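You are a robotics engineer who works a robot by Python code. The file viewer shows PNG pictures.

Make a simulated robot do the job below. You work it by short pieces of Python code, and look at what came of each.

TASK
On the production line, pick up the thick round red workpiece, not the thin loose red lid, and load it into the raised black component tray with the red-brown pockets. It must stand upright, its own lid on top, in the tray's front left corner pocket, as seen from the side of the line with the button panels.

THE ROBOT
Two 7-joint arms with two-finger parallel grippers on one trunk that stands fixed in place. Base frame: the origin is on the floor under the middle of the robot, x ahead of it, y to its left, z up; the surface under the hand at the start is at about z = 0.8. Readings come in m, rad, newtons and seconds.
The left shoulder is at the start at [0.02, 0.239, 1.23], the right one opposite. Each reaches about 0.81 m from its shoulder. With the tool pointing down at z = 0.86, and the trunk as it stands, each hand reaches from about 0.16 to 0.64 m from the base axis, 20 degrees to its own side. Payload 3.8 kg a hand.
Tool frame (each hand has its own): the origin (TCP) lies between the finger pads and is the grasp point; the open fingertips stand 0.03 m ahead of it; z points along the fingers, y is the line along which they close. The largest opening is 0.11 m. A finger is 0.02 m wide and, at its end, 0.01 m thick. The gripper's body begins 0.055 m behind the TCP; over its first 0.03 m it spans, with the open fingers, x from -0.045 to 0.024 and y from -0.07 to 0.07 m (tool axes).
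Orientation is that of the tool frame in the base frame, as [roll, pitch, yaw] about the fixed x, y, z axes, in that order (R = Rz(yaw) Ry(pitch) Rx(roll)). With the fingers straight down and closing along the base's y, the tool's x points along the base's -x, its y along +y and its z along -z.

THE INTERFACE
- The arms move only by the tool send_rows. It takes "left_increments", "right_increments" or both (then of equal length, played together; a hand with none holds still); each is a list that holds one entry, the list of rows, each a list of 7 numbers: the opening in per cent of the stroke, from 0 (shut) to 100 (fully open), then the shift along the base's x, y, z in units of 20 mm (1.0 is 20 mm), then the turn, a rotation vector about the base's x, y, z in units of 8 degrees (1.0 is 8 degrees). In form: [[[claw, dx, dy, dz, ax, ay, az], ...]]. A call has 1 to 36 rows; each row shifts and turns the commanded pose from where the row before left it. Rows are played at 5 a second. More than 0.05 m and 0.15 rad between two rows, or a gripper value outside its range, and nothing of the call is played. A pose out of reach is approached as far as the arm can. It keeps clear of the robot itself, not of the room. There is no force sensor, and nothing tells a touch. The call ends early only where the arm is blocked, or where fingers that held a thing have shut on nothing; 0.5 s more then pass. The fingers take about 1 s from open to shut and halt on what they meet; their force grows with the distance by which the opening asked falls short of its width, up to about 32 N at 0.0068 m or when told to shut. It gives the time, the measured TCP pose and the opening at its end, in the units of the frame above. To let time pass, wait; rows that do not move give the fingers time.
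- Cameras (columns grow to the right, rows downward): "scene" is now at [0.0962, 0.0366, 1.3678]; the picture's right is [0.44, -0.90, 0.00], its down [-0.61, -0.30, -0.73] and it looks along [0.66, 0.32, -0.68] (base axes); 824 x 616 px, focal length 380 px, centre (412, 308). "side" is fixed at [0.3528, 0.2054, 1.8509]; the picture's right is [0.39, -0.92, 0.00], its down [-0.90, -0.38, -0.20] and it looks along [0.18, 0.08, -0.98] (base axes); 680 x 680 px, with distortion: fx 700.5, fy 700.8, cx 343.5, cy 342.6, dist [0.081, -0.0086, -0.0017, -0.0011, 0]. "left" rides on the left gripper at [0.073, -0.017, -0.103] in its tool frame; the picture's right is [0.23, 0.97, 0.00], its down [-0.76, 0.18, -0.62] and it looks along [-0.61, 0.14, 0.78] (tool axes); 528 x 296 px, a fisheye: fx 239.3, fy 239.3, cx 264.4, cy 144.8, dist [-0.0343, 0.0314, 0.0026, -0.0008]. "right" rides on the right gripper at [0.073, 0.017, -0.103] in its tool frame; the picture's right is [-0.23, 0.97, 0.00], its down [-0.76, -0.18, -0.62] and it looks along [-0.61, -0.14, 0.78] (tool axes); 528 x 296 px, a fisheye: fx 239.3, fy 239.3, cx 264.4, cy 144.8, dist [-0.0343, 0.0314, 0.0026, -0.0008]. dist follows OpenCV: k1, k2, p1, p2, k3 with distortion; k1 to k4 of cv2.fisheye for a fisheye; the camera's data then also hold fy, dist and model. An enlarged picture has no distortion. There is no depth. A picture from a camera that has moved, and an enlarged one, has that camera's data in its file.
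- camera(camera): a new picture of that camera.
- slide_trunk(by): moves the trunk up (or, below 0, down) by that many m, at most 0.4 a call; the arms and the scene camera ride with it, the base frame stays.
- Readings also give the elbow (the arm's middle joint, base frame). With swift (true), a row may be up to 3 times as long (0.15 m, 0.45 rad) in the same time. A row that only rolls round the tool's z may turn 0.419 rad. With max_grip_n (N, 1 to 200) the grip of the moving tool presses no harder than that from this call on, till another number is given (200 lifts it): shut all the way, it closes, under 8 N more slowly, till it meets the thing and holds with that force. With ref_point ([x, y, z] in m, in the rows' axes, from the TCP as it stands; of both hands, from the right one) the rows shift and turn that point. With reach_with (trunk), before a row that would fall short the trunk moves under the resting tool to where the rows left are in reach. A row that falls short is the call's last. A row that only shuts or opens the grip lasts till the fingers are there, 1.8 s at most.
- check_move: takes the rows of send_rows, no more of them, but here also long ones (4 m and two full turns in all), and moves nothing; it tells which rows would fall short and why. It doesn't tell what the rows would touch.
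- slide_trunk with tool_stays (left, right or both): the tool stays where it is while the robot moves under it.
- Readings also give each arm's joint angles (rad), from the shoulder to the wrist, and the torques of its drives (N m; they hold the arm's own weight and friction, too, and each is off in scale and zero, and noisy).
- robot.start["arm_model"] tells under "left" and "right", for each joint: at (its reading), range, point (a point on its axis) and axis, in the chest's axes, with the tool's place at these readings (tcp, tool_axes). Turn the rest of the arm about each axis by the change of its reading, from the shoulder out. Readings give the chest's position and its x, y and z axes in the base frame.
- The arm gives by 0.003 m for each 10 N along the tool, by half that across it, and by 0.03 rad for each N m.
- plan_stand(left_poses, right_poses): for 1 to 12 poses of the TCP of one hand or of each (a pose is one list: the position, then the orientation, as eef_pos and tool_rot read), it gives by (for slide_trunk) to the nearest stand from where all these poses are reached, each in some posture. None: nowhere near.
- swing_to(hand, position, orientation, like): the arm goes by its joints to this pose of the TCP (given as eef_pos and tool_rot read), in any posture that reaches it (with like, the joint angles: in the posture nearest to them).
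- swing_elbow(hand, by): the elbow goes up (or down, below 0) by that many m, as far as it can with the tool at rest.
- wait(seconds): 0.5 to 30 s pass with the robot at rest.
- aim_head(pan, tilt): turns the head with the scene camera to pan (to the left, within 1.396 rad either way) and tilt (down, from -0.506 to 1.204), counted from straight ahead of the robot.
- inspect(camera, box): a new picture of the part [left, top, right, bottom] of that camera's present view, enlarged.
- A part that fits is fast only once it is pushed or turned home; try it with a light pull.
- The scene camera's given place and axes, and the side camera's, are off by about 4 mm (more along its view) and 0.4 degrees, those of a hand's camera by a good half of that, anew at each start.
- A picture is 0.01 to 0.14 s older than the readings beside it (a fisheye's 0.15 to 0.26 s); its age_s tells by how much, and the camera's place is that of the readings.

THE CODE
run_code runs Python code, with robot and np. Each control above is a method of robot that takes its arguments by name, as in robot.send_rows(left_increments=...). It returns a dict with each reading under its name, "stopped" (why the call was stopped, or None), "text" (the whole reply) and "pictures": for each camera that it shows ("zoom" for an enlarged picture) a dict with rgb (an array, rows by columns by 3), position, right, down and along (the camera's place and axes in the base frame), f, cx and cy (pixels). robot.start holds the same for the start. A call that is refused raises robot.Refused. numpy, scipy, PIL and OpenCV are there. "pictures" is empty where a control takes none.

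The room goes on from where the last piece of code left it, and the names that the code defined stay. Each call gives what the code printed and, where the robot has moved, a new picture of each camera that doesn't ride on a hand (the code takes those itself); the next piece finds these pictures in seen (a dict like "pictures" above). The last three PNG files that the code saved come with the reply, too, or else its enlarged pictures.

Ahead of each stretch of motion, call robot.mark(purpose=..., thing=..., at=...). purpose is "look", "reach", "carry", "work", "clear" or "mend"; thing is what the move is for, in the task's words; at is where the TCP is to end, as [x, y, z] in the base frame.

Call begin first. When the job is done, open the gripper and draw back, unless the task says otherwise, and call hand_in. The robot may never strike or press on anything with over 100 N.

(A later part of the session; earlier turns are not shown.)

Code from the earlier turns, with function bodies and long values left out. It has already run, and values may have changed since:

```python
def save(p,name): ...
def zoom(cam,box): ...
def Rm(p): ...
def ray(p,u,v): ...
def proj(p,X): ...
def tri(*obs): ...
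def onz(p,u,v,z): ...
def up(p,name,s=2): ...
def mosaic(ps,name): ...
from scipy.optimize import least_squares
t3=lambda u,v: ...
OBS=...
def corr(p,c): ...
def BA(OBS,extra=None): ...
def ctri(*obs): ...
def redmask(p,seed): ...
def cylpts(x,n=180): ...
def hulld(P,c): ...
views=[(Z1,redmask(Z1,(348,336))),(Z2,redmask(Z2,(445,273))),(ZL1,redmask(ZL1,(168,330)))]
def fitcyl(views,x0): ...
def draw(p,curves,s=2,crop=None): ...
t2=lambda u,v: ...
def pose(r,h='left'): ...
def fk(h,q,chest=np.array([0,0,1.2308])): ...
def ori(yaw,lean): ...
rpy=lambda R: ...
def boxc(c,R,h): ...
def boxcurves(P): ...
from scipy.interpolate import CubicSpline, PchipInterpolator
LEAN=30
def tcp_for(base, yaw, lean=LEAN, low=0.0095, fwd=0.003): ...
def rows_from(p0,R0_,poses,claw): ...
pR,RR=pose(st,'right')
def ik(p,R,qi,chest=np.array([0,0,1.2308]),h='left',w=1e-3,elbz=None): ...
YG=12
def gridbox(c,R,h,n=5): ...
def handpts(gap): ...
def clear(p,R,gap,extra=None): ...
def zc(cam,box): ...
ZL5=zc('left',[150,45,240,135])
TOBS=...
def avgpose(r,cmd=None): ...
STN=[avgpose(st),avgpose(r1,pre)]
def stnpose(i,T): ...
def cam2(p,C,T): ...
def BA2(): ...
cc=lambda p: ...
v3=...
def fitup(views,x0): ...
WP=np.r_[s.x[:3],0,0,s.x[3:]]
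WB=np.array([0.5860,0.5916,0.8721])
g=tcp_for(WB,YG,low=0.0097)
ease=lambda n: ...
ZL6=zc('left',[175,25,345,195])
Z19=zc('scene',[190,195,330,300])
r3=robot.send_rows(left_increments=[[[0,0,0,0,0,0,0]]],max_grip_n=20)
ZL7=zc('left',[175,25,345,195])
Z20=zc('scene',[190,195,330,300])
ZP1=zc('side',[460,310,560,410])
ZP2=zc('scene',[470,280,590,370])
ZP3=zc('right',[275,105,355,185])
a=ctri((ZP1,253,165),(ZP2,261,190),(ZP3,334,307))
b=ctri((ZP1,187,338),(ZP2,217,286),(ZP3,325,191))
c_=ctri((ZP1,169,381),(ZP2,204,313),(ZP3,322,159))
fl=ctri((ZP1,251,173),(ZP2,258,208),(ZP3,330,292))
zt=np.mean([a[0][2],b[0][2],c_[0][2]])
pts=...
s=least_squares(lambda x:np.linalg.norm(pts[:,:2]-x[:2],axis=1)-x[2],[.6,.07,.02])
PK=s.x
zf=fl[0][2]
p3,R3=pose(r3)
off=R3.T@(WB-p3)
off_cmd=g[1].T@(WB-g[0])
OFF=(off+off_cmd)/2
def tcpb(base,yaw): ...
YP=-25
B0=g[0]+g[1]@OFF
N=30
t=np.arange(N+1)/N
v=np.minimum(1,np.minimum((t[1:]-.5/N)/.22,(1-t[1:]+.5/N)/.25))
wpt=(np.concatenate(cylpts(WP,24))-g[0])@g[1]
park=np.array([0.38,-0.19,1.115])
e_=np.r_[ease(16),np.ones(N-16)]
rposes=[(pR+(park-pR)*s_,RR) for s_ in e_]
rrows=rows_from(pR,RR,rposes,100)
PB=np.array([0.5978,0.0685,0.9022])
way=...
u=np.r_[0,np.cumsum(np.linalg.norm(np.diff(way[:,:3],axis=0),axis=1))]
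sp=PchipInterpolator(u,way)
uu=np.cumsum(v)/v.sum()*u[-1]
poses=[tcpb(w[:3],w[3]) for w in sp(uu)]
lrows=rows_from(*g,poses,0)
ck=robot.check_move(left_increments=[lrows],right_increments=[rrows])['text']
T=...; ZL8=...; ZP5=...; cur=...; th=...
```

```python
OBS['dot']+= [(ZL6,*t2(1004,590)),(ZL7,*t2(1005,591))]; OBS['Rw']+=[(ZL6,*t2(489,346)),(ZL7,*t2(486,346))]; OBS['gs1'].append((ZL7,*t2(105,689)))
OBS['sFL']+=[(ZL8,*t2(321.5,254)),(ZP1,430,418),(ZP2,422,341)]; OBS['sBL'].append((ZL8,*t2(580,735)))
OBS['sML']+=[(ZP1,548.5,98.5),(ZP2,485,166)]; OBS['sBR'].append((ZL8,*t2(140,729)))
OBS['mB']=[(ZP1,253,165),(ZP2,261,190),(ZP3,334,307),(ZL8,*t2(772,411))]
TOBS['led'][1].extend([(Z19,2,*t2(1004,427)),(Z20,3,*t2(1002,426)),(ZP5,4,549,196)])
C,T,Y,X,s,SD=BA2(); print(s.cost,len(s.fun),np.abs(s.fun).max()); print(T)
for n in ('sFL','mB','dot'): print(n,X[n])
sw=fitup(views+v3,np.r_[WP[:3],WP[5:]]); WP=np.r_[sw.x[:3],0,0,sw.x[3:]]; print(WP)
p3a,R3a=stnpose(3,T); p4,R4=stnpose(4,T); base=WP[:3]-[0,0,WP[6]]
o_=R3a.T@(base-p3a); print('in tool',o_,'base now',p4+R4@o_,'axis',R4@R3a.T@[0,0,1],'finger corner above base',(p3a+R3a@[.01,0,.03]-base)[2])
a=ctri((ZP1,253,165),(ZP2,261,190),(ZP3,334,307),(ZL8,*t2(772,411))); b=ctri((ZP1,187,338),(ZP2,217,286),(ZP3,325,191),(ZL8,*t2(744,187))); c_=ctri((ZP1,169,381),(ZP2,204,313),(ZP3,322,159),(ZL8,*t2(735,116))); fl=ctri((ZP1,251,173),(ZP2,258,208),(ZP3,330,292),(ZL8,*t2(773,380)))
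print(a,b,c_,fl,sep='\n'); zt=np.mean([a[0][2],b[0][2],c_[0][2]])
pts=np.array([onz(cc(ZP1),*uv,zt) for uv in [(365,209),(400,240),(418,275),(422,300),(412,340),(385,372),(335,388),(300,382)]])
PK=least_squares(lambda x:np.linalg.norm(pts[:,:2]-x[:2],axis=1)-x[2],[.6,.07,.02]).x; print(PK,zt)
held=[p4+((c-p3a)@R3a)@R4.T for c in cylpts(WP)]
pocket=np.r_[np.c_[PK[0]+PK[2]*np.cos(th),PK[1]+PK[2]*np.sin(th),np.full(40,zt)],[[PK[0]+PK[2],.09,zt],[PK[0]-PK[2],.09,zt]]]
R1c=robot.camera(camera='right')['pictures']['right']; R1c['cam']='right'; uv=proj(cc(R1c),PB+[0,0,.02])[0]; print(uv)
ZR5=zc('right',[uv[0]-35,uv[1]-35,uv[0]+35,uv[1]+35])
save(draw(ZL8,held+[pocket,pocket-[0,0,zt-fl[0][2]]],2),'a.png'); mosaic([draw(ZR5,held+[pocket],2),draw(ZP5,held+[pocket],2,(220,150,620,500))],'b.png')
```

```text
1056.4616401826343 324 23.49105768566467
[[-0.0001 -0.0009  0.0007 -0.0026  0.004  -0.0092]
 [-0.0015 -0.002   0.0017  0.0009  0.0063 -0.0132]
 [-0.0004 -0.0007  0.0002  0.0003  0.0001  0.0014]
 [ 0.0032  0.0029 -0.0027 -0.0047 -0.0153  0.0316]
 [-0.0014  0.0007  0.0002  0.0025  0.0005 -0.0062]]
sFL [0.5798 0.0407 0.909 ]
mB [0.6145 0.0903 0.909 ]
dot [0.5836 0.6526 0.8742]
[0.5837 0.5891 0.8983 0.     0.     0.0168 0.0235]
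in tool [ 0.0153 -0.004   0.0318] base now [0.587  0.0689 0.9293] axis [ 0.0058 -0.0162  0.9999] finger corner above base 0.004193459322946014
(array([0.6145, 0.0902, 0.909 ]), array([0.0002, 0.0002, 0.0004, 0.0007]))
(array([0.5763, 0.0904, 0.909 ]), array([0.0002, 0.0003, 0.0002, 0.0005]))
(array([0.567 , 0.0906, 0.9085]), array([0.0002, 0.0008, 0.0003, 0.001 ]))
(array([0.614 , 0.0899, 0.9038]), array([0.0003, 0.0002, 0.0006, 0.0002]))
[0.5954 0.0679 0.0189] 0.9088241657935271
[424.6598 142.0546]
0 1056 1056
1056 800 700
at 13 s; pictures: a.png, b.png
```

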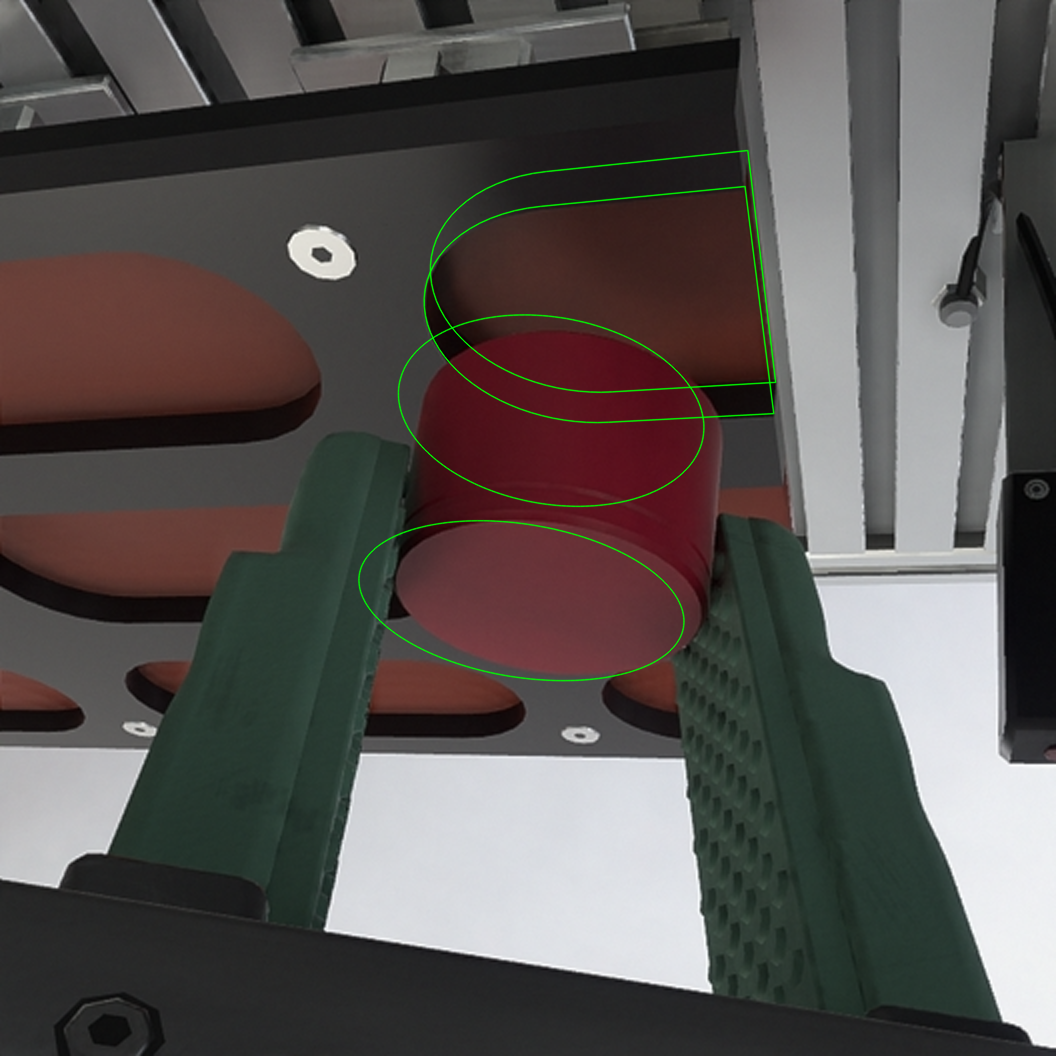

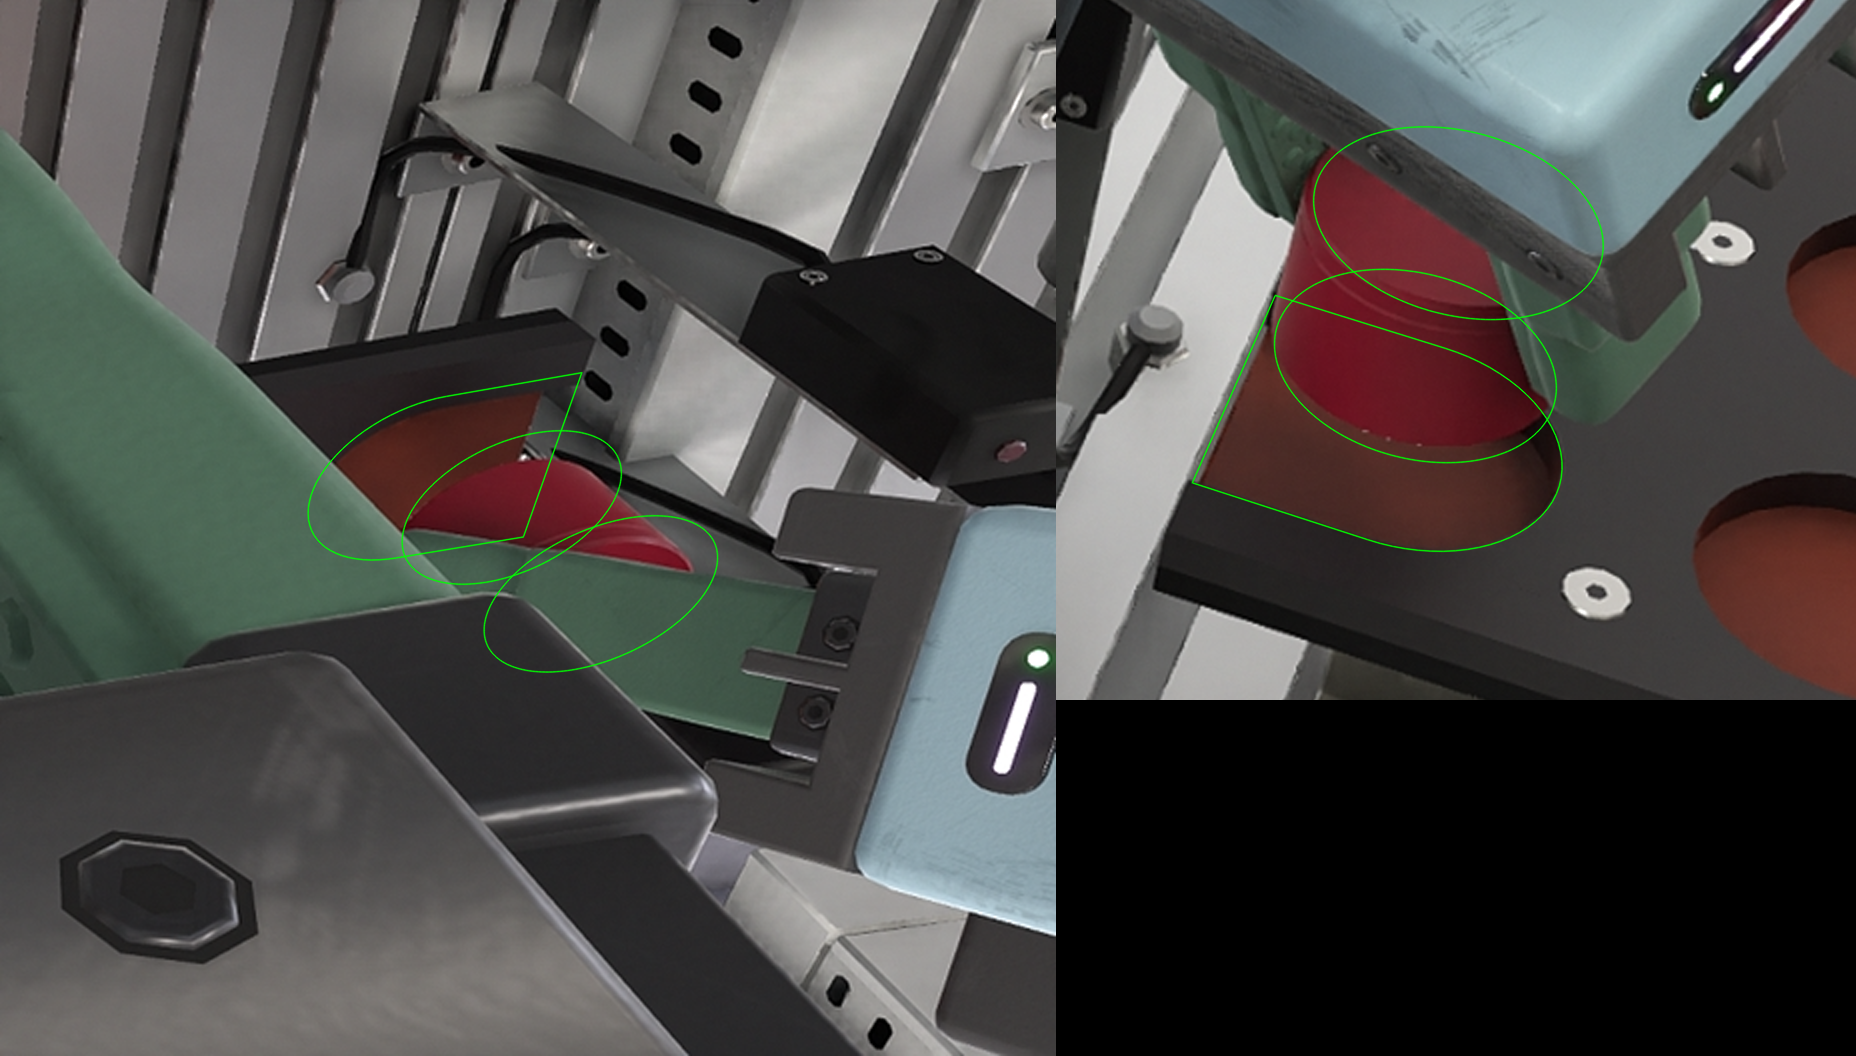

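```python
OBS['gs1'].pop(); OBS['hs1']=[(Z19,*t2(1511,550)),(ZL5,*t2(558,393)),(ZL7,*t2(105,689))]
C,T,Y,X,s,SD=BA2(); print(s.cost,len(s.fun),np.abs(s.fun).max()); print(T)
for n in ('sFL','mB','dot'): print(n,X[n])
sw=fitup(views+v3,np.r_[WP[:3],WP[5:]]); WP=np.r_[sw.x[:3],0,0,sw.x[3:]]; print(WP)
p3a,R3a=stnpose(3,T); p4,R4=stnpose(4,T); base=WP[:3]-[0,0,WP[6]]
o_=R3a.T@(base-p3a); print('in tool',o_,'base now',p4+R4@o_,'axis',R4@R3a.T@[0,0,1],'finger corner above base',(p3a+R3a@[.01,0,.03]-base)[2])
a=ctri((ZP1,253,165),(ZP2,261,190),(ZP3,334,307),(ZL8,*t2(772,411))); b=ctri((ZP1,187,338),(ZP2,217,286),(ZP3,325,191),(ZL8,*t2(744,187))); c_=ctri((ZP1,169,381),(ZP2,204,313),(ZP3,322,159),(ZL8,*t2(735,116))); fl=ctri((ZP1,251,173),(ZP2,258,208),(ZP3,330,292),(ZL8,*t2(773,380)))
print(a,b,c_,fl,sep='\n'); zt=np.mean([a[0][2],b[0][2],c_[0][2]])
pts=np.array([onz(cc(ZP1),*uv,zt) for uv in [(365,209),(400,240),(418,275),(422,300),(412,340),(385,372),(335,388),(300,382)]])
PK=least_squares(lambda x:np.linalg.norm(pts[:,:2]-x[:2],axis=1)-x[2],[.6,.07,.02]).x; print(PK,zt)
held=[p4+((c-p3a)@R3a)@R4.T for c in cylpts(WP)]
pocket=np.r_[np.c_[PK[0]+PK[2]*np.cos(th),PK[1]+PK[2]*np.sin(th),np.full(40,zt)],[[PK[0]+PK[2],.09,zt],[PK[0]-PK[2],.09,zt]]]
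mosaic([draw(ZL8,held+[pocket],2),draw(ZP5,held+[pocket],2,(220,150,620,500))],'b.png')
```

```text
829.3864420922872 328 20.679583720709296
[[ 0.0002  0.0014 -0.0005  0.0007 -0.0052  0.0076]
 [ 0.0022  0.0026 -0.0017 -0.0028 -0.0067  0.0118]
 [ 0.0002  0.0002 -0.0005  0.0011  0.0007  0.0011]
 [-0.0036 -0.0032  0.0024  0.0039  0.0135 -0.0269]
 [ 0.0009 -0.0007  0.0001  0.0004 -0.0026  0.0026]]
sFL [0.585  0.0385 0.9066]
mB [0.6202 0.0888 0.9067]
dot [0.5888 0.6582 0.8708]
[0.5891 0.5944 0.8941 0.     0.     0.0171 0.0236]
in tool [0.0064 0.0046 0.0473] base now [0.6071 0.0688 0.9202] axis [-0.0151  0.0102  0.9998] finger corner above base 0.01338730248980513
(array([0.6203, 0.0888, 0.9066]), array([0.0002, 0.0002, 0.0003, 0.0004]))
(array([0.5818, 0.0891, 0.906 ]), array([0.0003, 0.0002, 0.0001, 0.0003]))
(array([0.5724, 0.0892, 0.9054]), array([0.0002, 0.0006, 0.0002, 0.0008]))
(array([0.6198, 0.0885, 0.9013]), array([0.0006, 0.0004, 0.0004, 0.0004]))
[0.601  0.066  0.0192] 0.9060005733039778
0 1056 1056
1056 800 700
at 13 s; pictures: b.png
```

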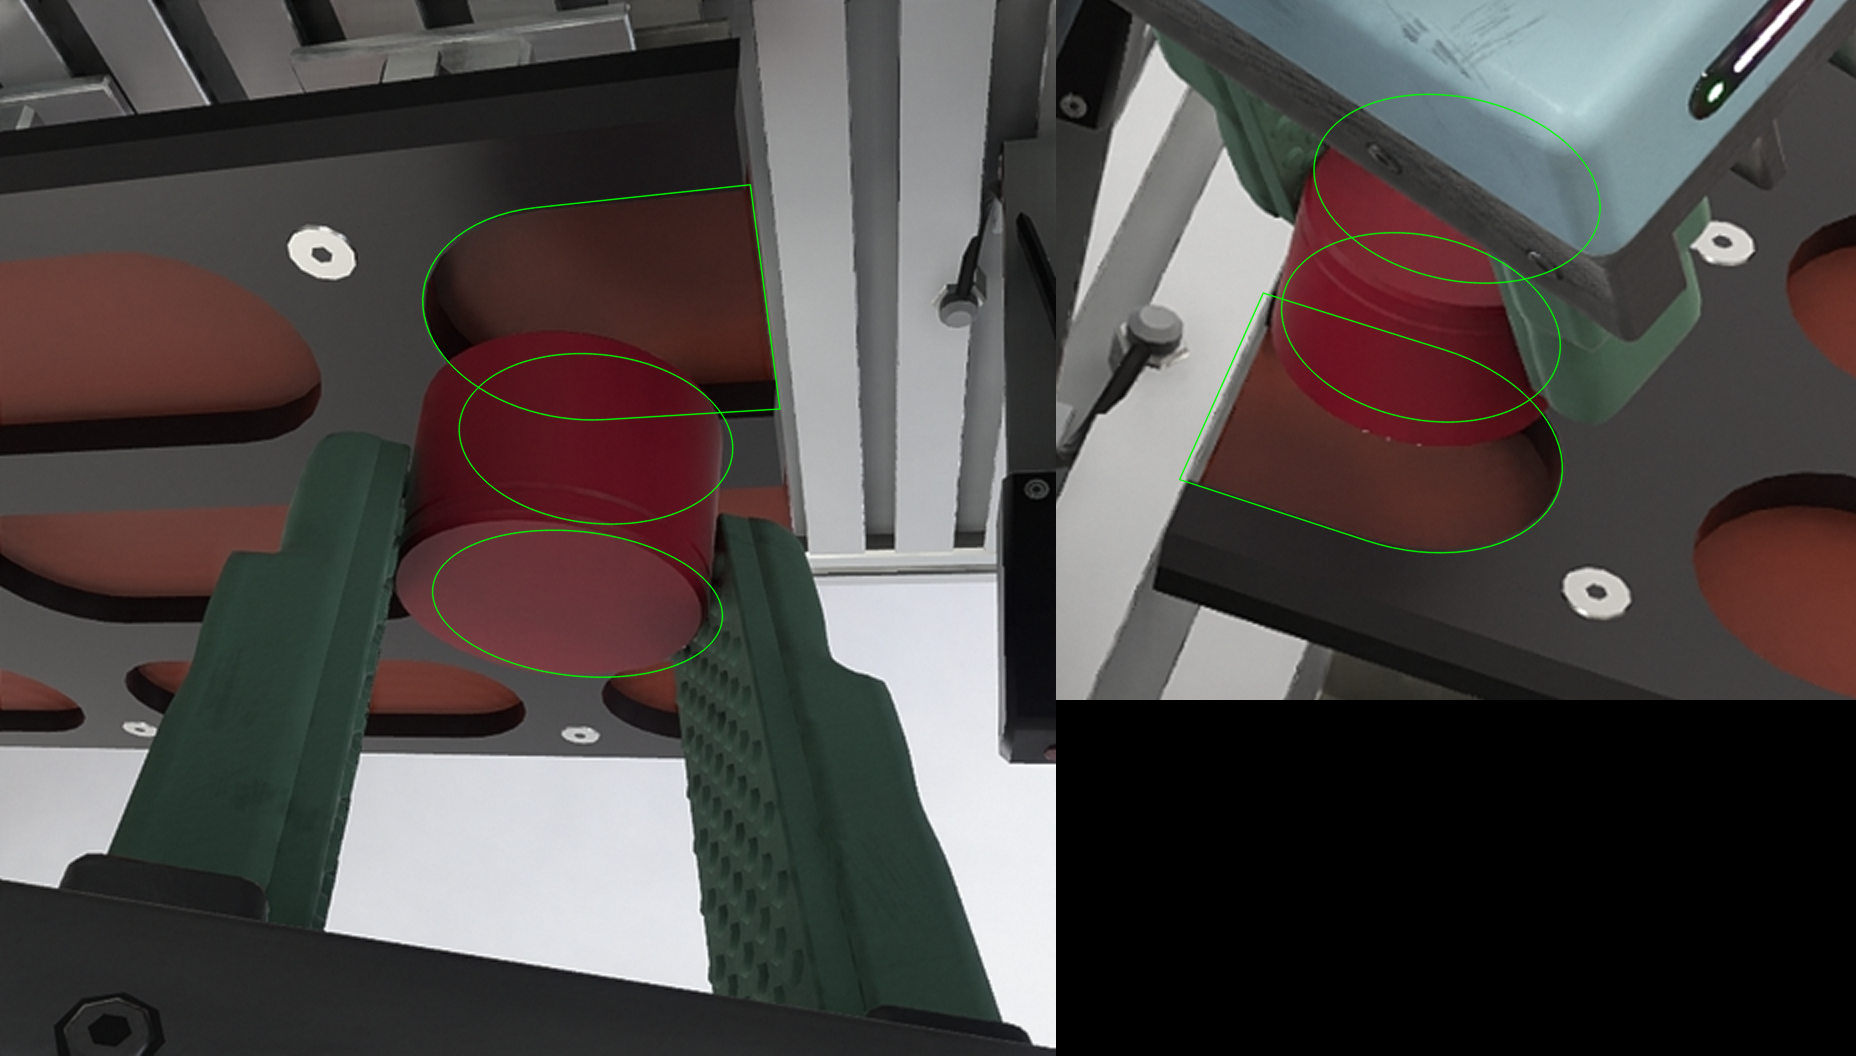

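```python
OBS['gs2'].append(OBS['hs1'].pop())
C,T,Y,X,s,SD=BA2(); print(s.cost,len(s.fun),np.abs(s.fun).max()); print(T)
for n in ('sFL','mB','dot'): print(n,X[n])
sw=fitup(views+v3,np.r_[WP[:3],WP[5:]]); WP=np.r_[sw.x[:3],0,0,sw.x[3:]]; print(WP)
p3a,R3a=stnpose(3,T); p4,R4=stnpose(4,T); base=WP[:3]-[0,0,WP[6]]
o_=R3a.T@(base-p3a); print('in tool',o_,'base now',p4+R4@o_,'axis',R4@R3a.T@[0,0,1],'finger corner above base',(p3a+R3a@[.01,0,.03]-base)[2])
a=ctri((ZP1,253,165),(ZP2,261,190),(ZP3,334,307),(ZL8,*t2(772,411))); b=ctri((ZP1,187,338),(ZP2,217,286),(ZP3,325,191),(ZL8,*t2(744,187))); c_=ctri((ZP1,169,381),(ZP2,204,313),(ZP3,322,159),(ZL8,*t2(735,116))); fl=ctri((ZP1,251,173),(ZP2,258,208),(ZP3,330,292),(ZL8,*t2(773,380)))
print(a,b,c_,fl,sep='\n'); zt=np.mean([a[0][2],b[0][2],c_[0][2]])
pts=np.array([onz(cc(ZP1),*uv,zt) for uv in [(365,209),(400,240),(418,275),(422,300),(412,340),(385,372),(335,388),(300,382)]])
PK=least_squares(lambda x:np.linalg.norm(pts[:,:2]-x[:2],axis=1)-x[2],[.6,.07,.02]).x; print(PK,zt)
held=[p4+((c-p3a)@R3a)@R4.T for c in cylpts(WP)]
pocket=np.r_[np.c_[PK[0]+PK[2]*np.cos(th),PK[1]+PK[2]*np.sin(th),np.full(40,zt)],[[PK[0]+PK[2],.09,zt],[PK[0]-PK[2],.09,zt]]]
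mosaic([draw(ZL8,held+[pocket],2),draw(ZP5,held+[pocket],2,(220,150,620,500))],'b.png')
```

```text
28.811760917821317 328 2.4151890408133116
[[ 0.      0.0003  0.0001 -0.0007 -0.0013 -0.0001]
 [ 0.0002  0.0003  0.0002 -0.0009 -0.0006  0.0001]
 [-0.0002 -0.0003 -0.0001  0.0006  0.0005  0.0012]
 [ 0.     -0.0002 -0.0004 -0.0005  0.0008  0.0002]
 [-0.0002  0.      0.0002  0.0013 -0.0013 -0.0014]]
sFL [0.5824 0.0396 0.9078]
mB [0.6174 0.0896 0.9079]
dot [0.5862 0.6556 0.8725]
[0.5863 0.5919 0.8963 0.     0.     0.017  0.0235]
in tool [0.0108 0.0003 0.0393] base now [0.597  0.0689 0.925 ] axis [-0.0061 -0.0018  1.    ] finger corner above base 0.008438059345477256
(array([0.6174, 0.0896, 0.9079]), array([0.0001, 0.0002, 0.0003, 0.0004]))
(array([0.5791, 0.0898, 0.9075]), array([0.0001, 0.0002, 0.0002, 0.0002]))
(array([0.5698, 0.09  , 0.907 ]), array([0.0001, 0.0007, 0.0002, 0.0009]))
(array([0.617 , 0.0893, 0.9026]), array([0.0004, 0.0003, 0.0005, 0.0001]))
[0.5982 0.067  0.019 ] 0.9074496093514707
0 1056 1056
1056 800 700
at 13 s; pictures: b.png
```

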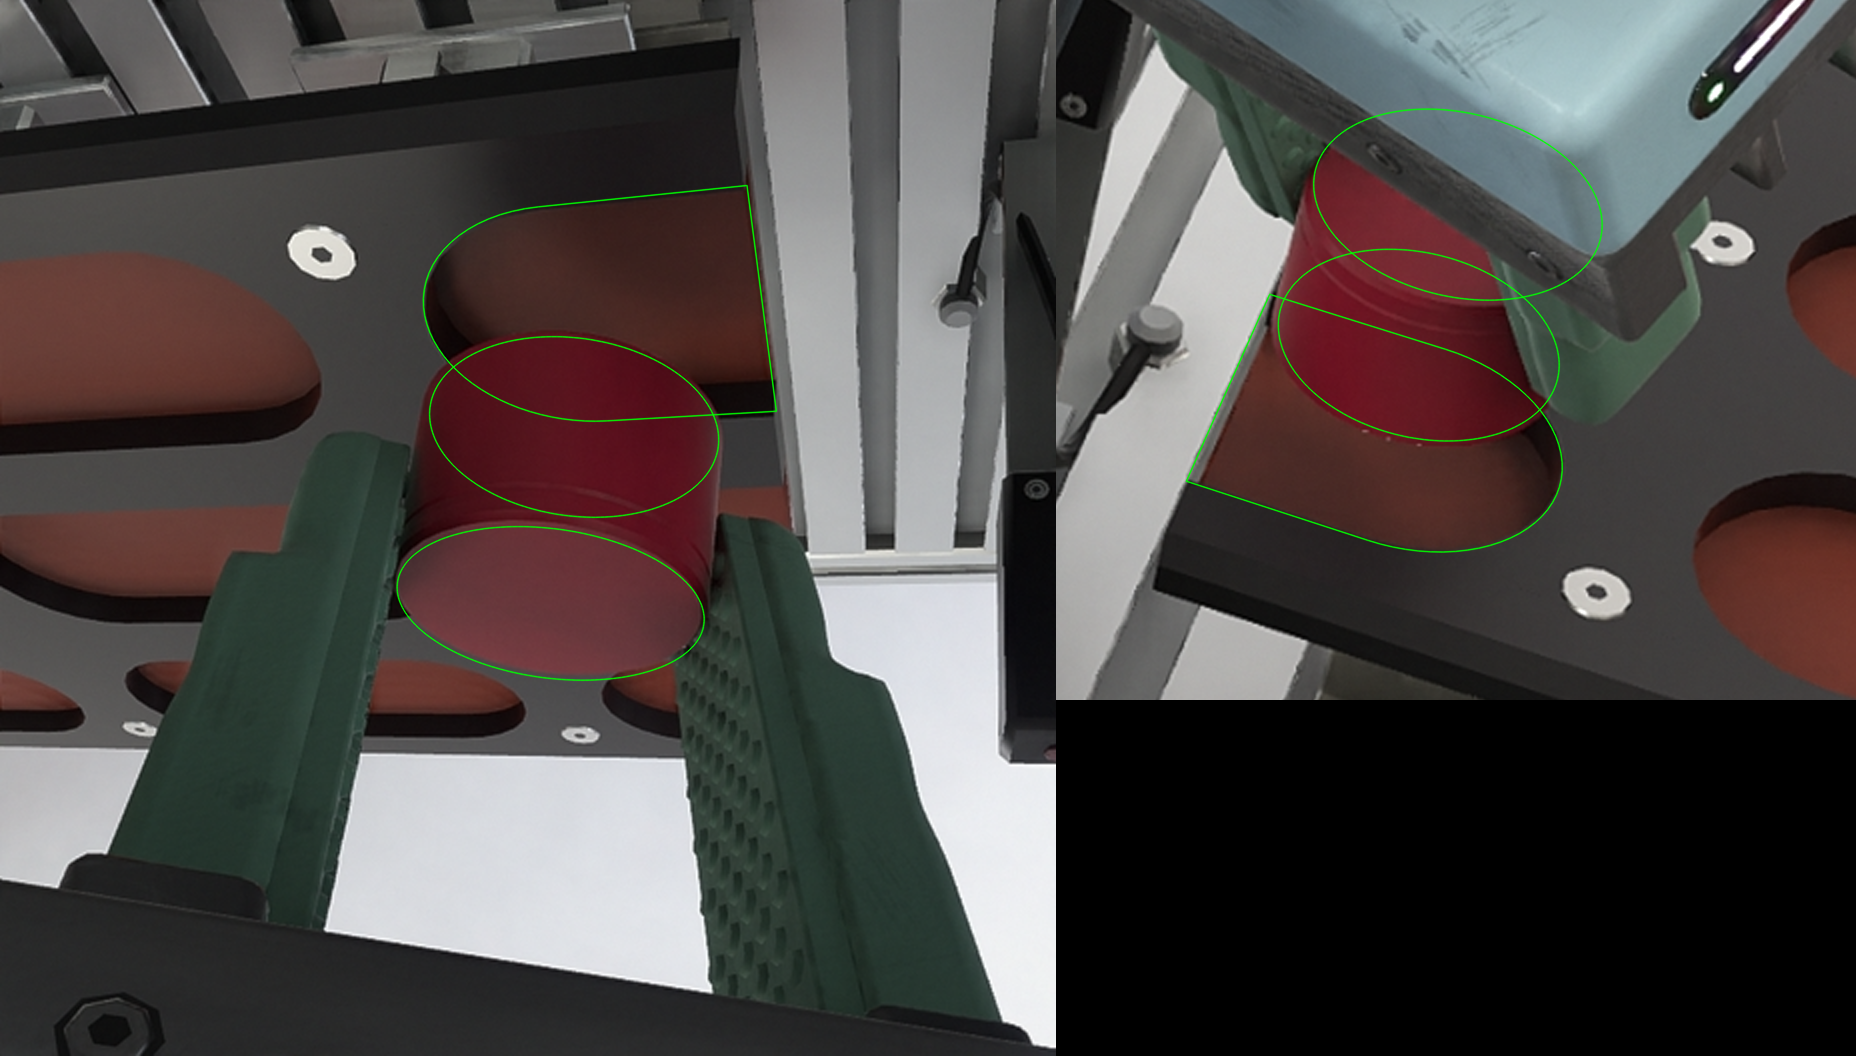

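```python
dl=np.array([0.0014,-0.0006,-0.0222]); e=ease(7)
poses=[(cur[0]+np.r_[dl[:2]*min(1,s_*2.5),dl[2]*s_],cur[1]) for s_ in e]
robot.mark(purpose='carry',thing='thick round red workpiece',at=[float(x) for x in poses[-1][0]])
r5=robot.send_rows(left_increments=[rows_from(*cur,poses,0)]); cur=poses[-1]
print(r5['left_eef_pos'],cur[0],r5['left_tool_rot'],r5['left_finger_gap'],r5['left_joint torques'],r5['stopped'])
STN.append(avgpose(r5,cur)); T=np.r_[T,T[4:5]]
ZL9=zc('left',[175,25,345,195]); ZL9['stn']=5; ZP6=zc('scene',[460,265,580,355])
p5,R5=stnpose(5,T); print(p5+R5@o_)
up(ZL9,'a.png',2); up(ZP6,'b.png',2)
```

```text
[0.5895, 0.0731, 0.9426] [0.5902 0.0721 0.9422] [3.14, 0.526, 2.707] 0.0338 [13.43, 0.31, 5.37, 3.34, -0.14, 0.46, -0.04] None
[0.5989 0.0684 0.9031]
at 14 s; pictures: scene, side, a.png, b.png
```

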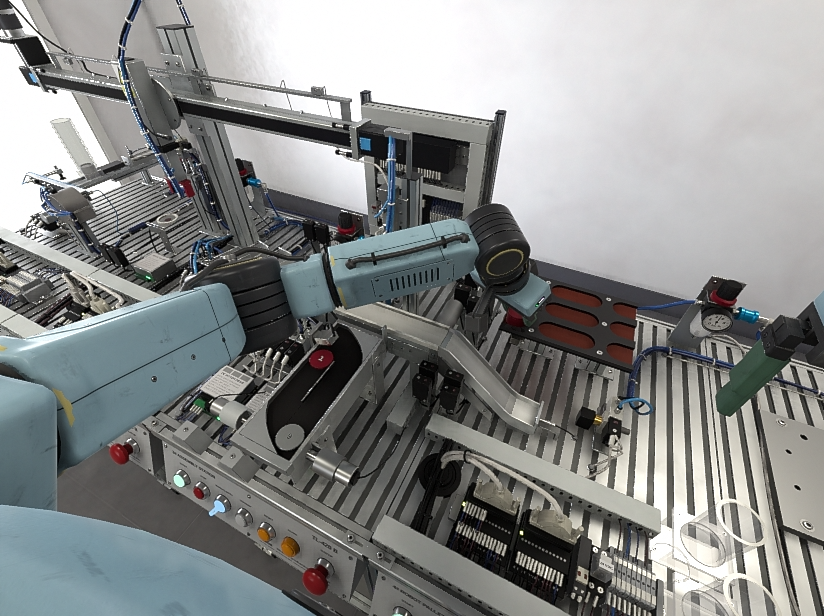

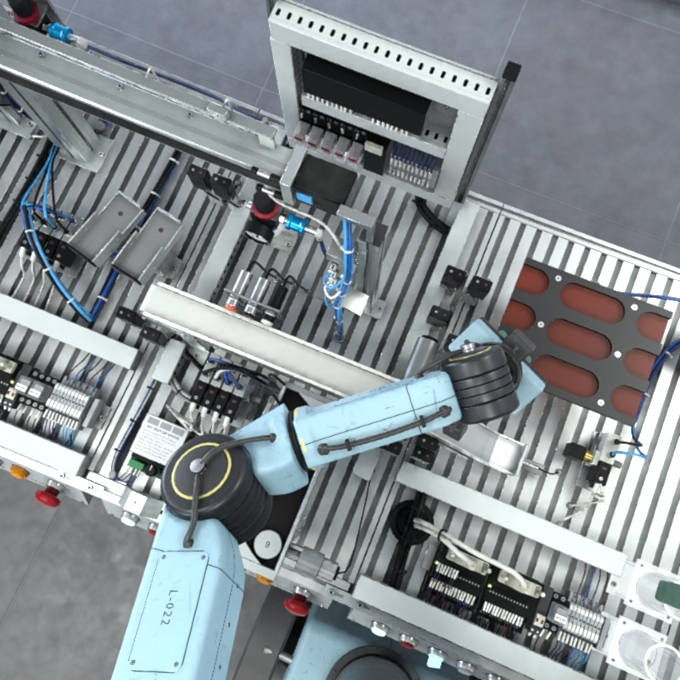

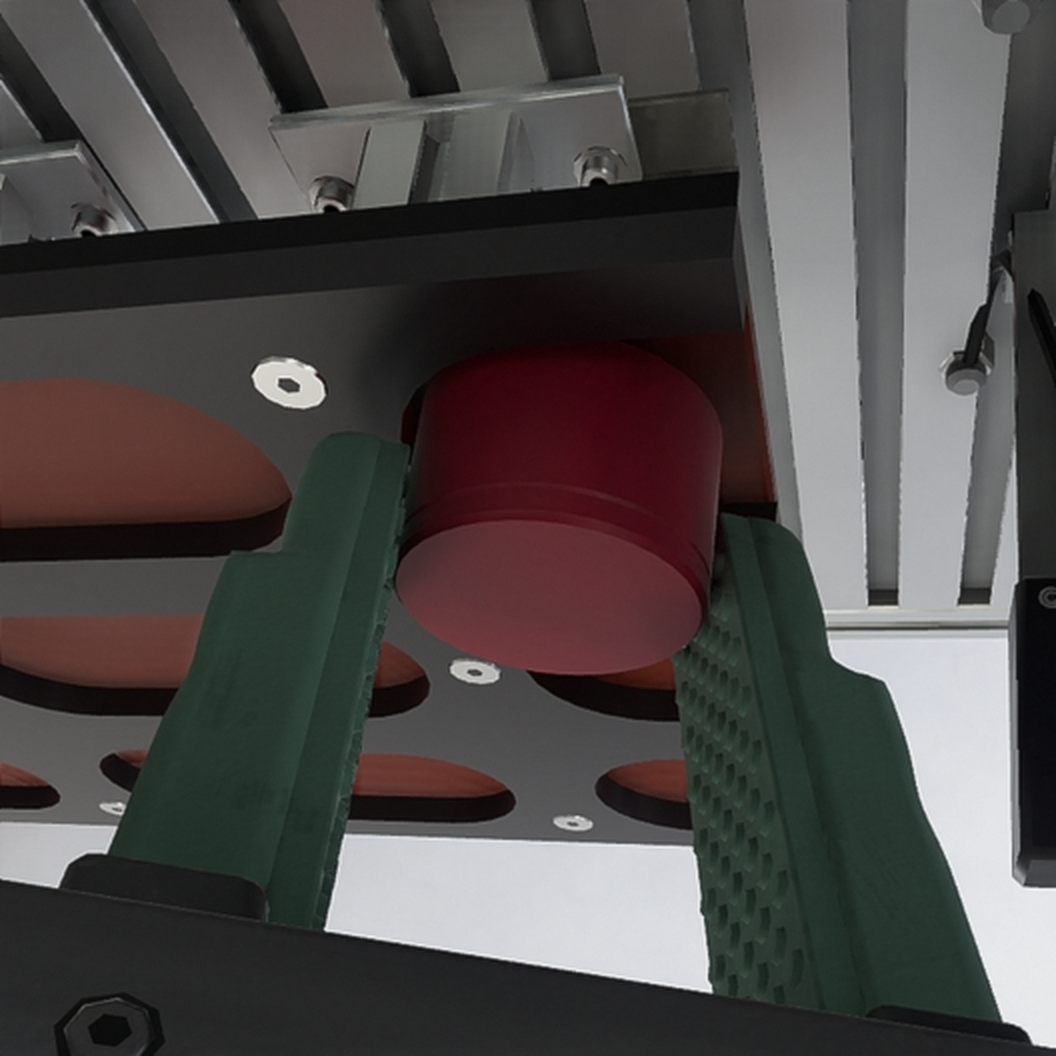

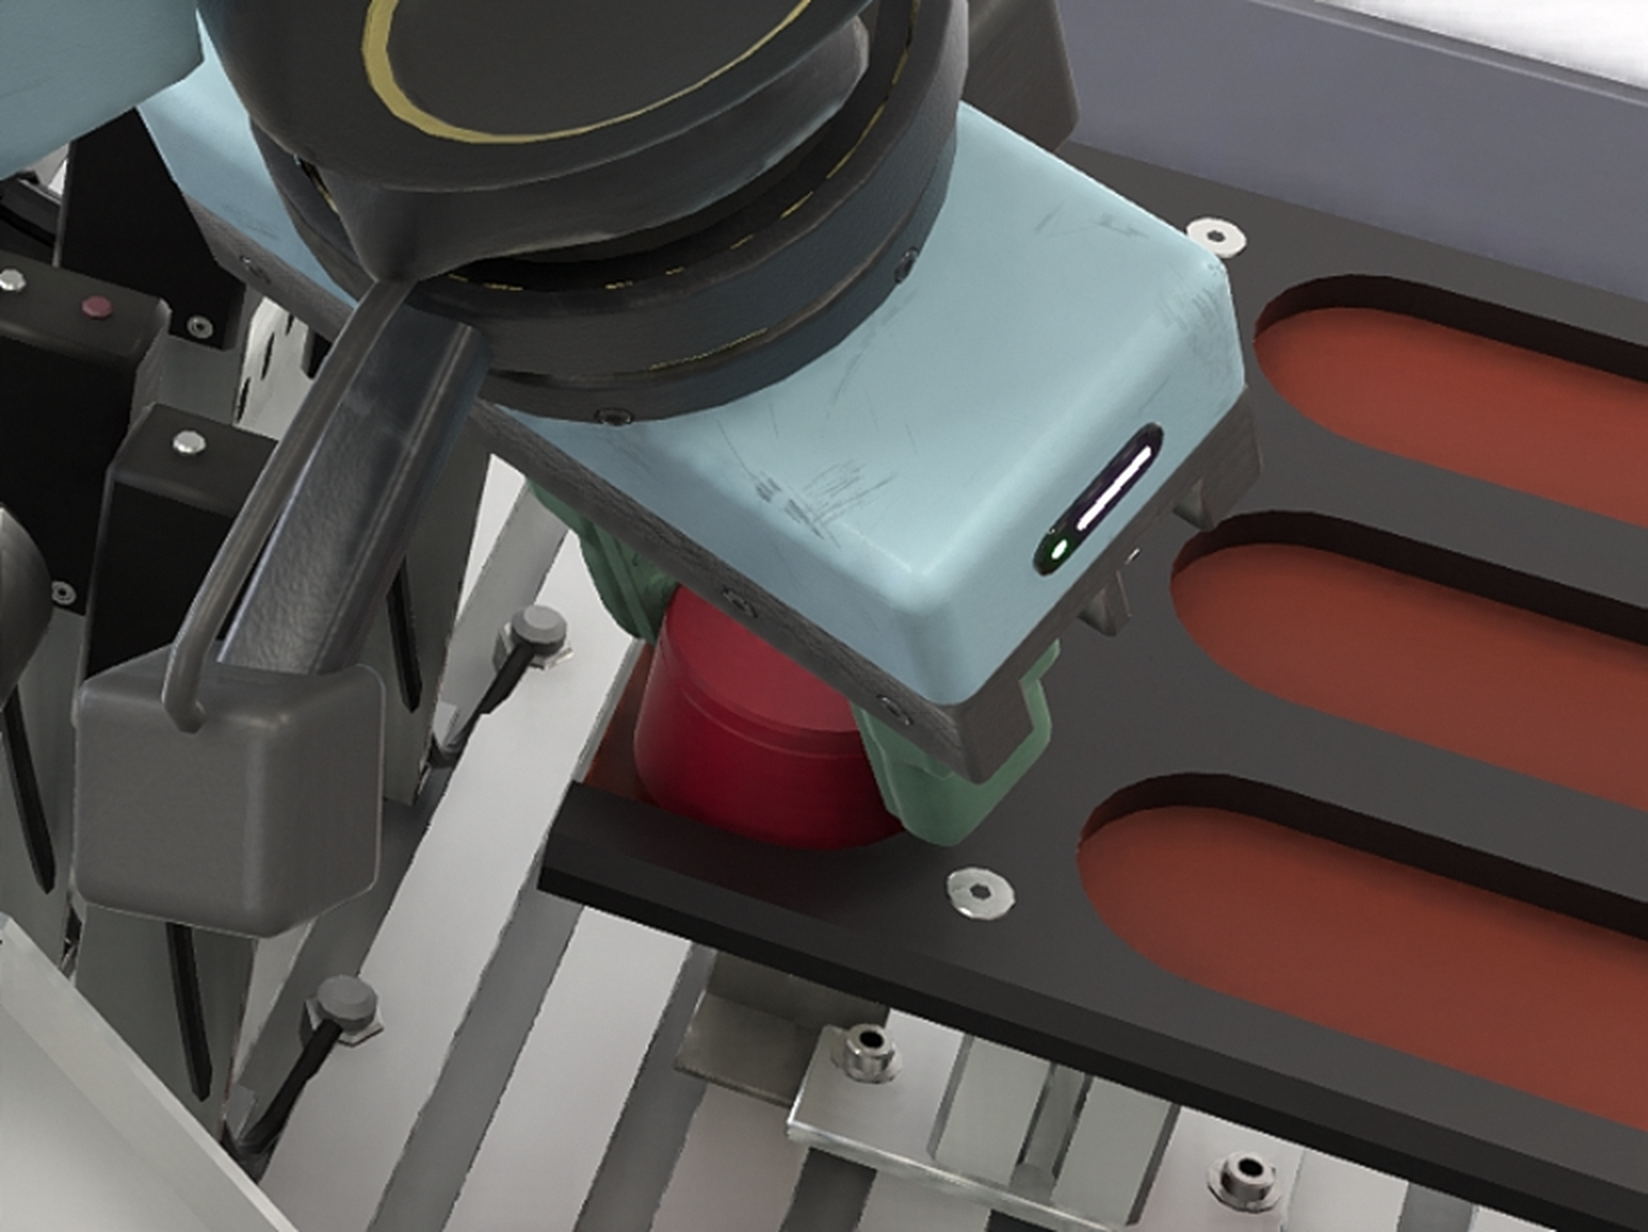

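```python
seat=(cur[0]+[0,0,-0.0007],cur[1])
dl=np.array([-0.05,-0.005,0.11])
poses=[(seat[0]+np.r_[dl[:2]*s_**2,dl[2]*s_],cur[1]) for s_ in ease(9)]
cl=[44,44,44,44,44,60,80,100,100]
for (p,R),c in zip([seat]+poses,[44]+cl): print(p,clear(p,R,c*.0011))
rows=rows_from(*seat,poses,cl)
print(robot.check_move(left_increments=[rows])['text'])
robot.mark(purpose='clear',thing='thick round red workpiece',at=[float(x) for x in poses[-1][0]])
r6=robot.send_rows(left_increments=[rows_from(*cur,[seat],0)+[[44,0,0,0,0,0,0]]+rows]); cur=poses[-1]; print(r6['left_eef_pos'],r6['left_finger_gap'],r6['stopped'])
ZP7=zc('scene',[460,265,580,355]); ZP8=zc('side',[460,310,560,410])
STN.append(avgpose(r6,cur)); T=np.r_[T,T[4:5]]
L2=robot.camera(camera='left')['pictures']['left']; L2['cam']='left'; L2['stn']=6
ZL10=zc('left',[240,0,350,110]); ZL10['stn']=6
goal=cylpts(np.r_[0.5982,0.0683,0.9024+WP[6],0,0,WP[5:]])
mosaic([draw(ZP7,goal,1),draw(ZL10,goal,1),ZP8],'a.png'); up(ZP7,'b.png',2)
```

```text
[0.5902 0.0721 0.9415] [('sens', 0.007), ('sens3', 0.038)]
[0.5901 0.0721 0.9453] [('sens', 0.008), ('sens3', 0.038)]
[0.5894 0.072  0.9554] [('sens', 0.015), ('sens3', 0.04)]
[0.5868 0.0718 0.97  ] [('sens', 0.019), ('sens3', 0.042)]
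[0.5815 0.0712 0.9873] [('sens', 0.029), ('sens3', 0.051)]
[0.5732 0.0704 1.0056] [('sens', 0.038), ('sens3', 0.067)]
[0.5628 0.0694 1.023 ] [('sens', 0.05), ('chute', 0.071)]
[0.552  0.0683 1.0376] [('sens', 0.062), ('chute', 0.075)]
[0.5436 0.0674 1.0477] [('sens', 0.072), ('chute', 0.081)]
[0.5402 0.0671 1.0515] [('sens', 0.075), ('chute', 0.084)]
every row is in reach
[0.5415, 0.0683, 1.0507] 0.11 None
0 824 616
824 528 528
1352 680 680
at 17 s; pictures: scene, side, b.png
```

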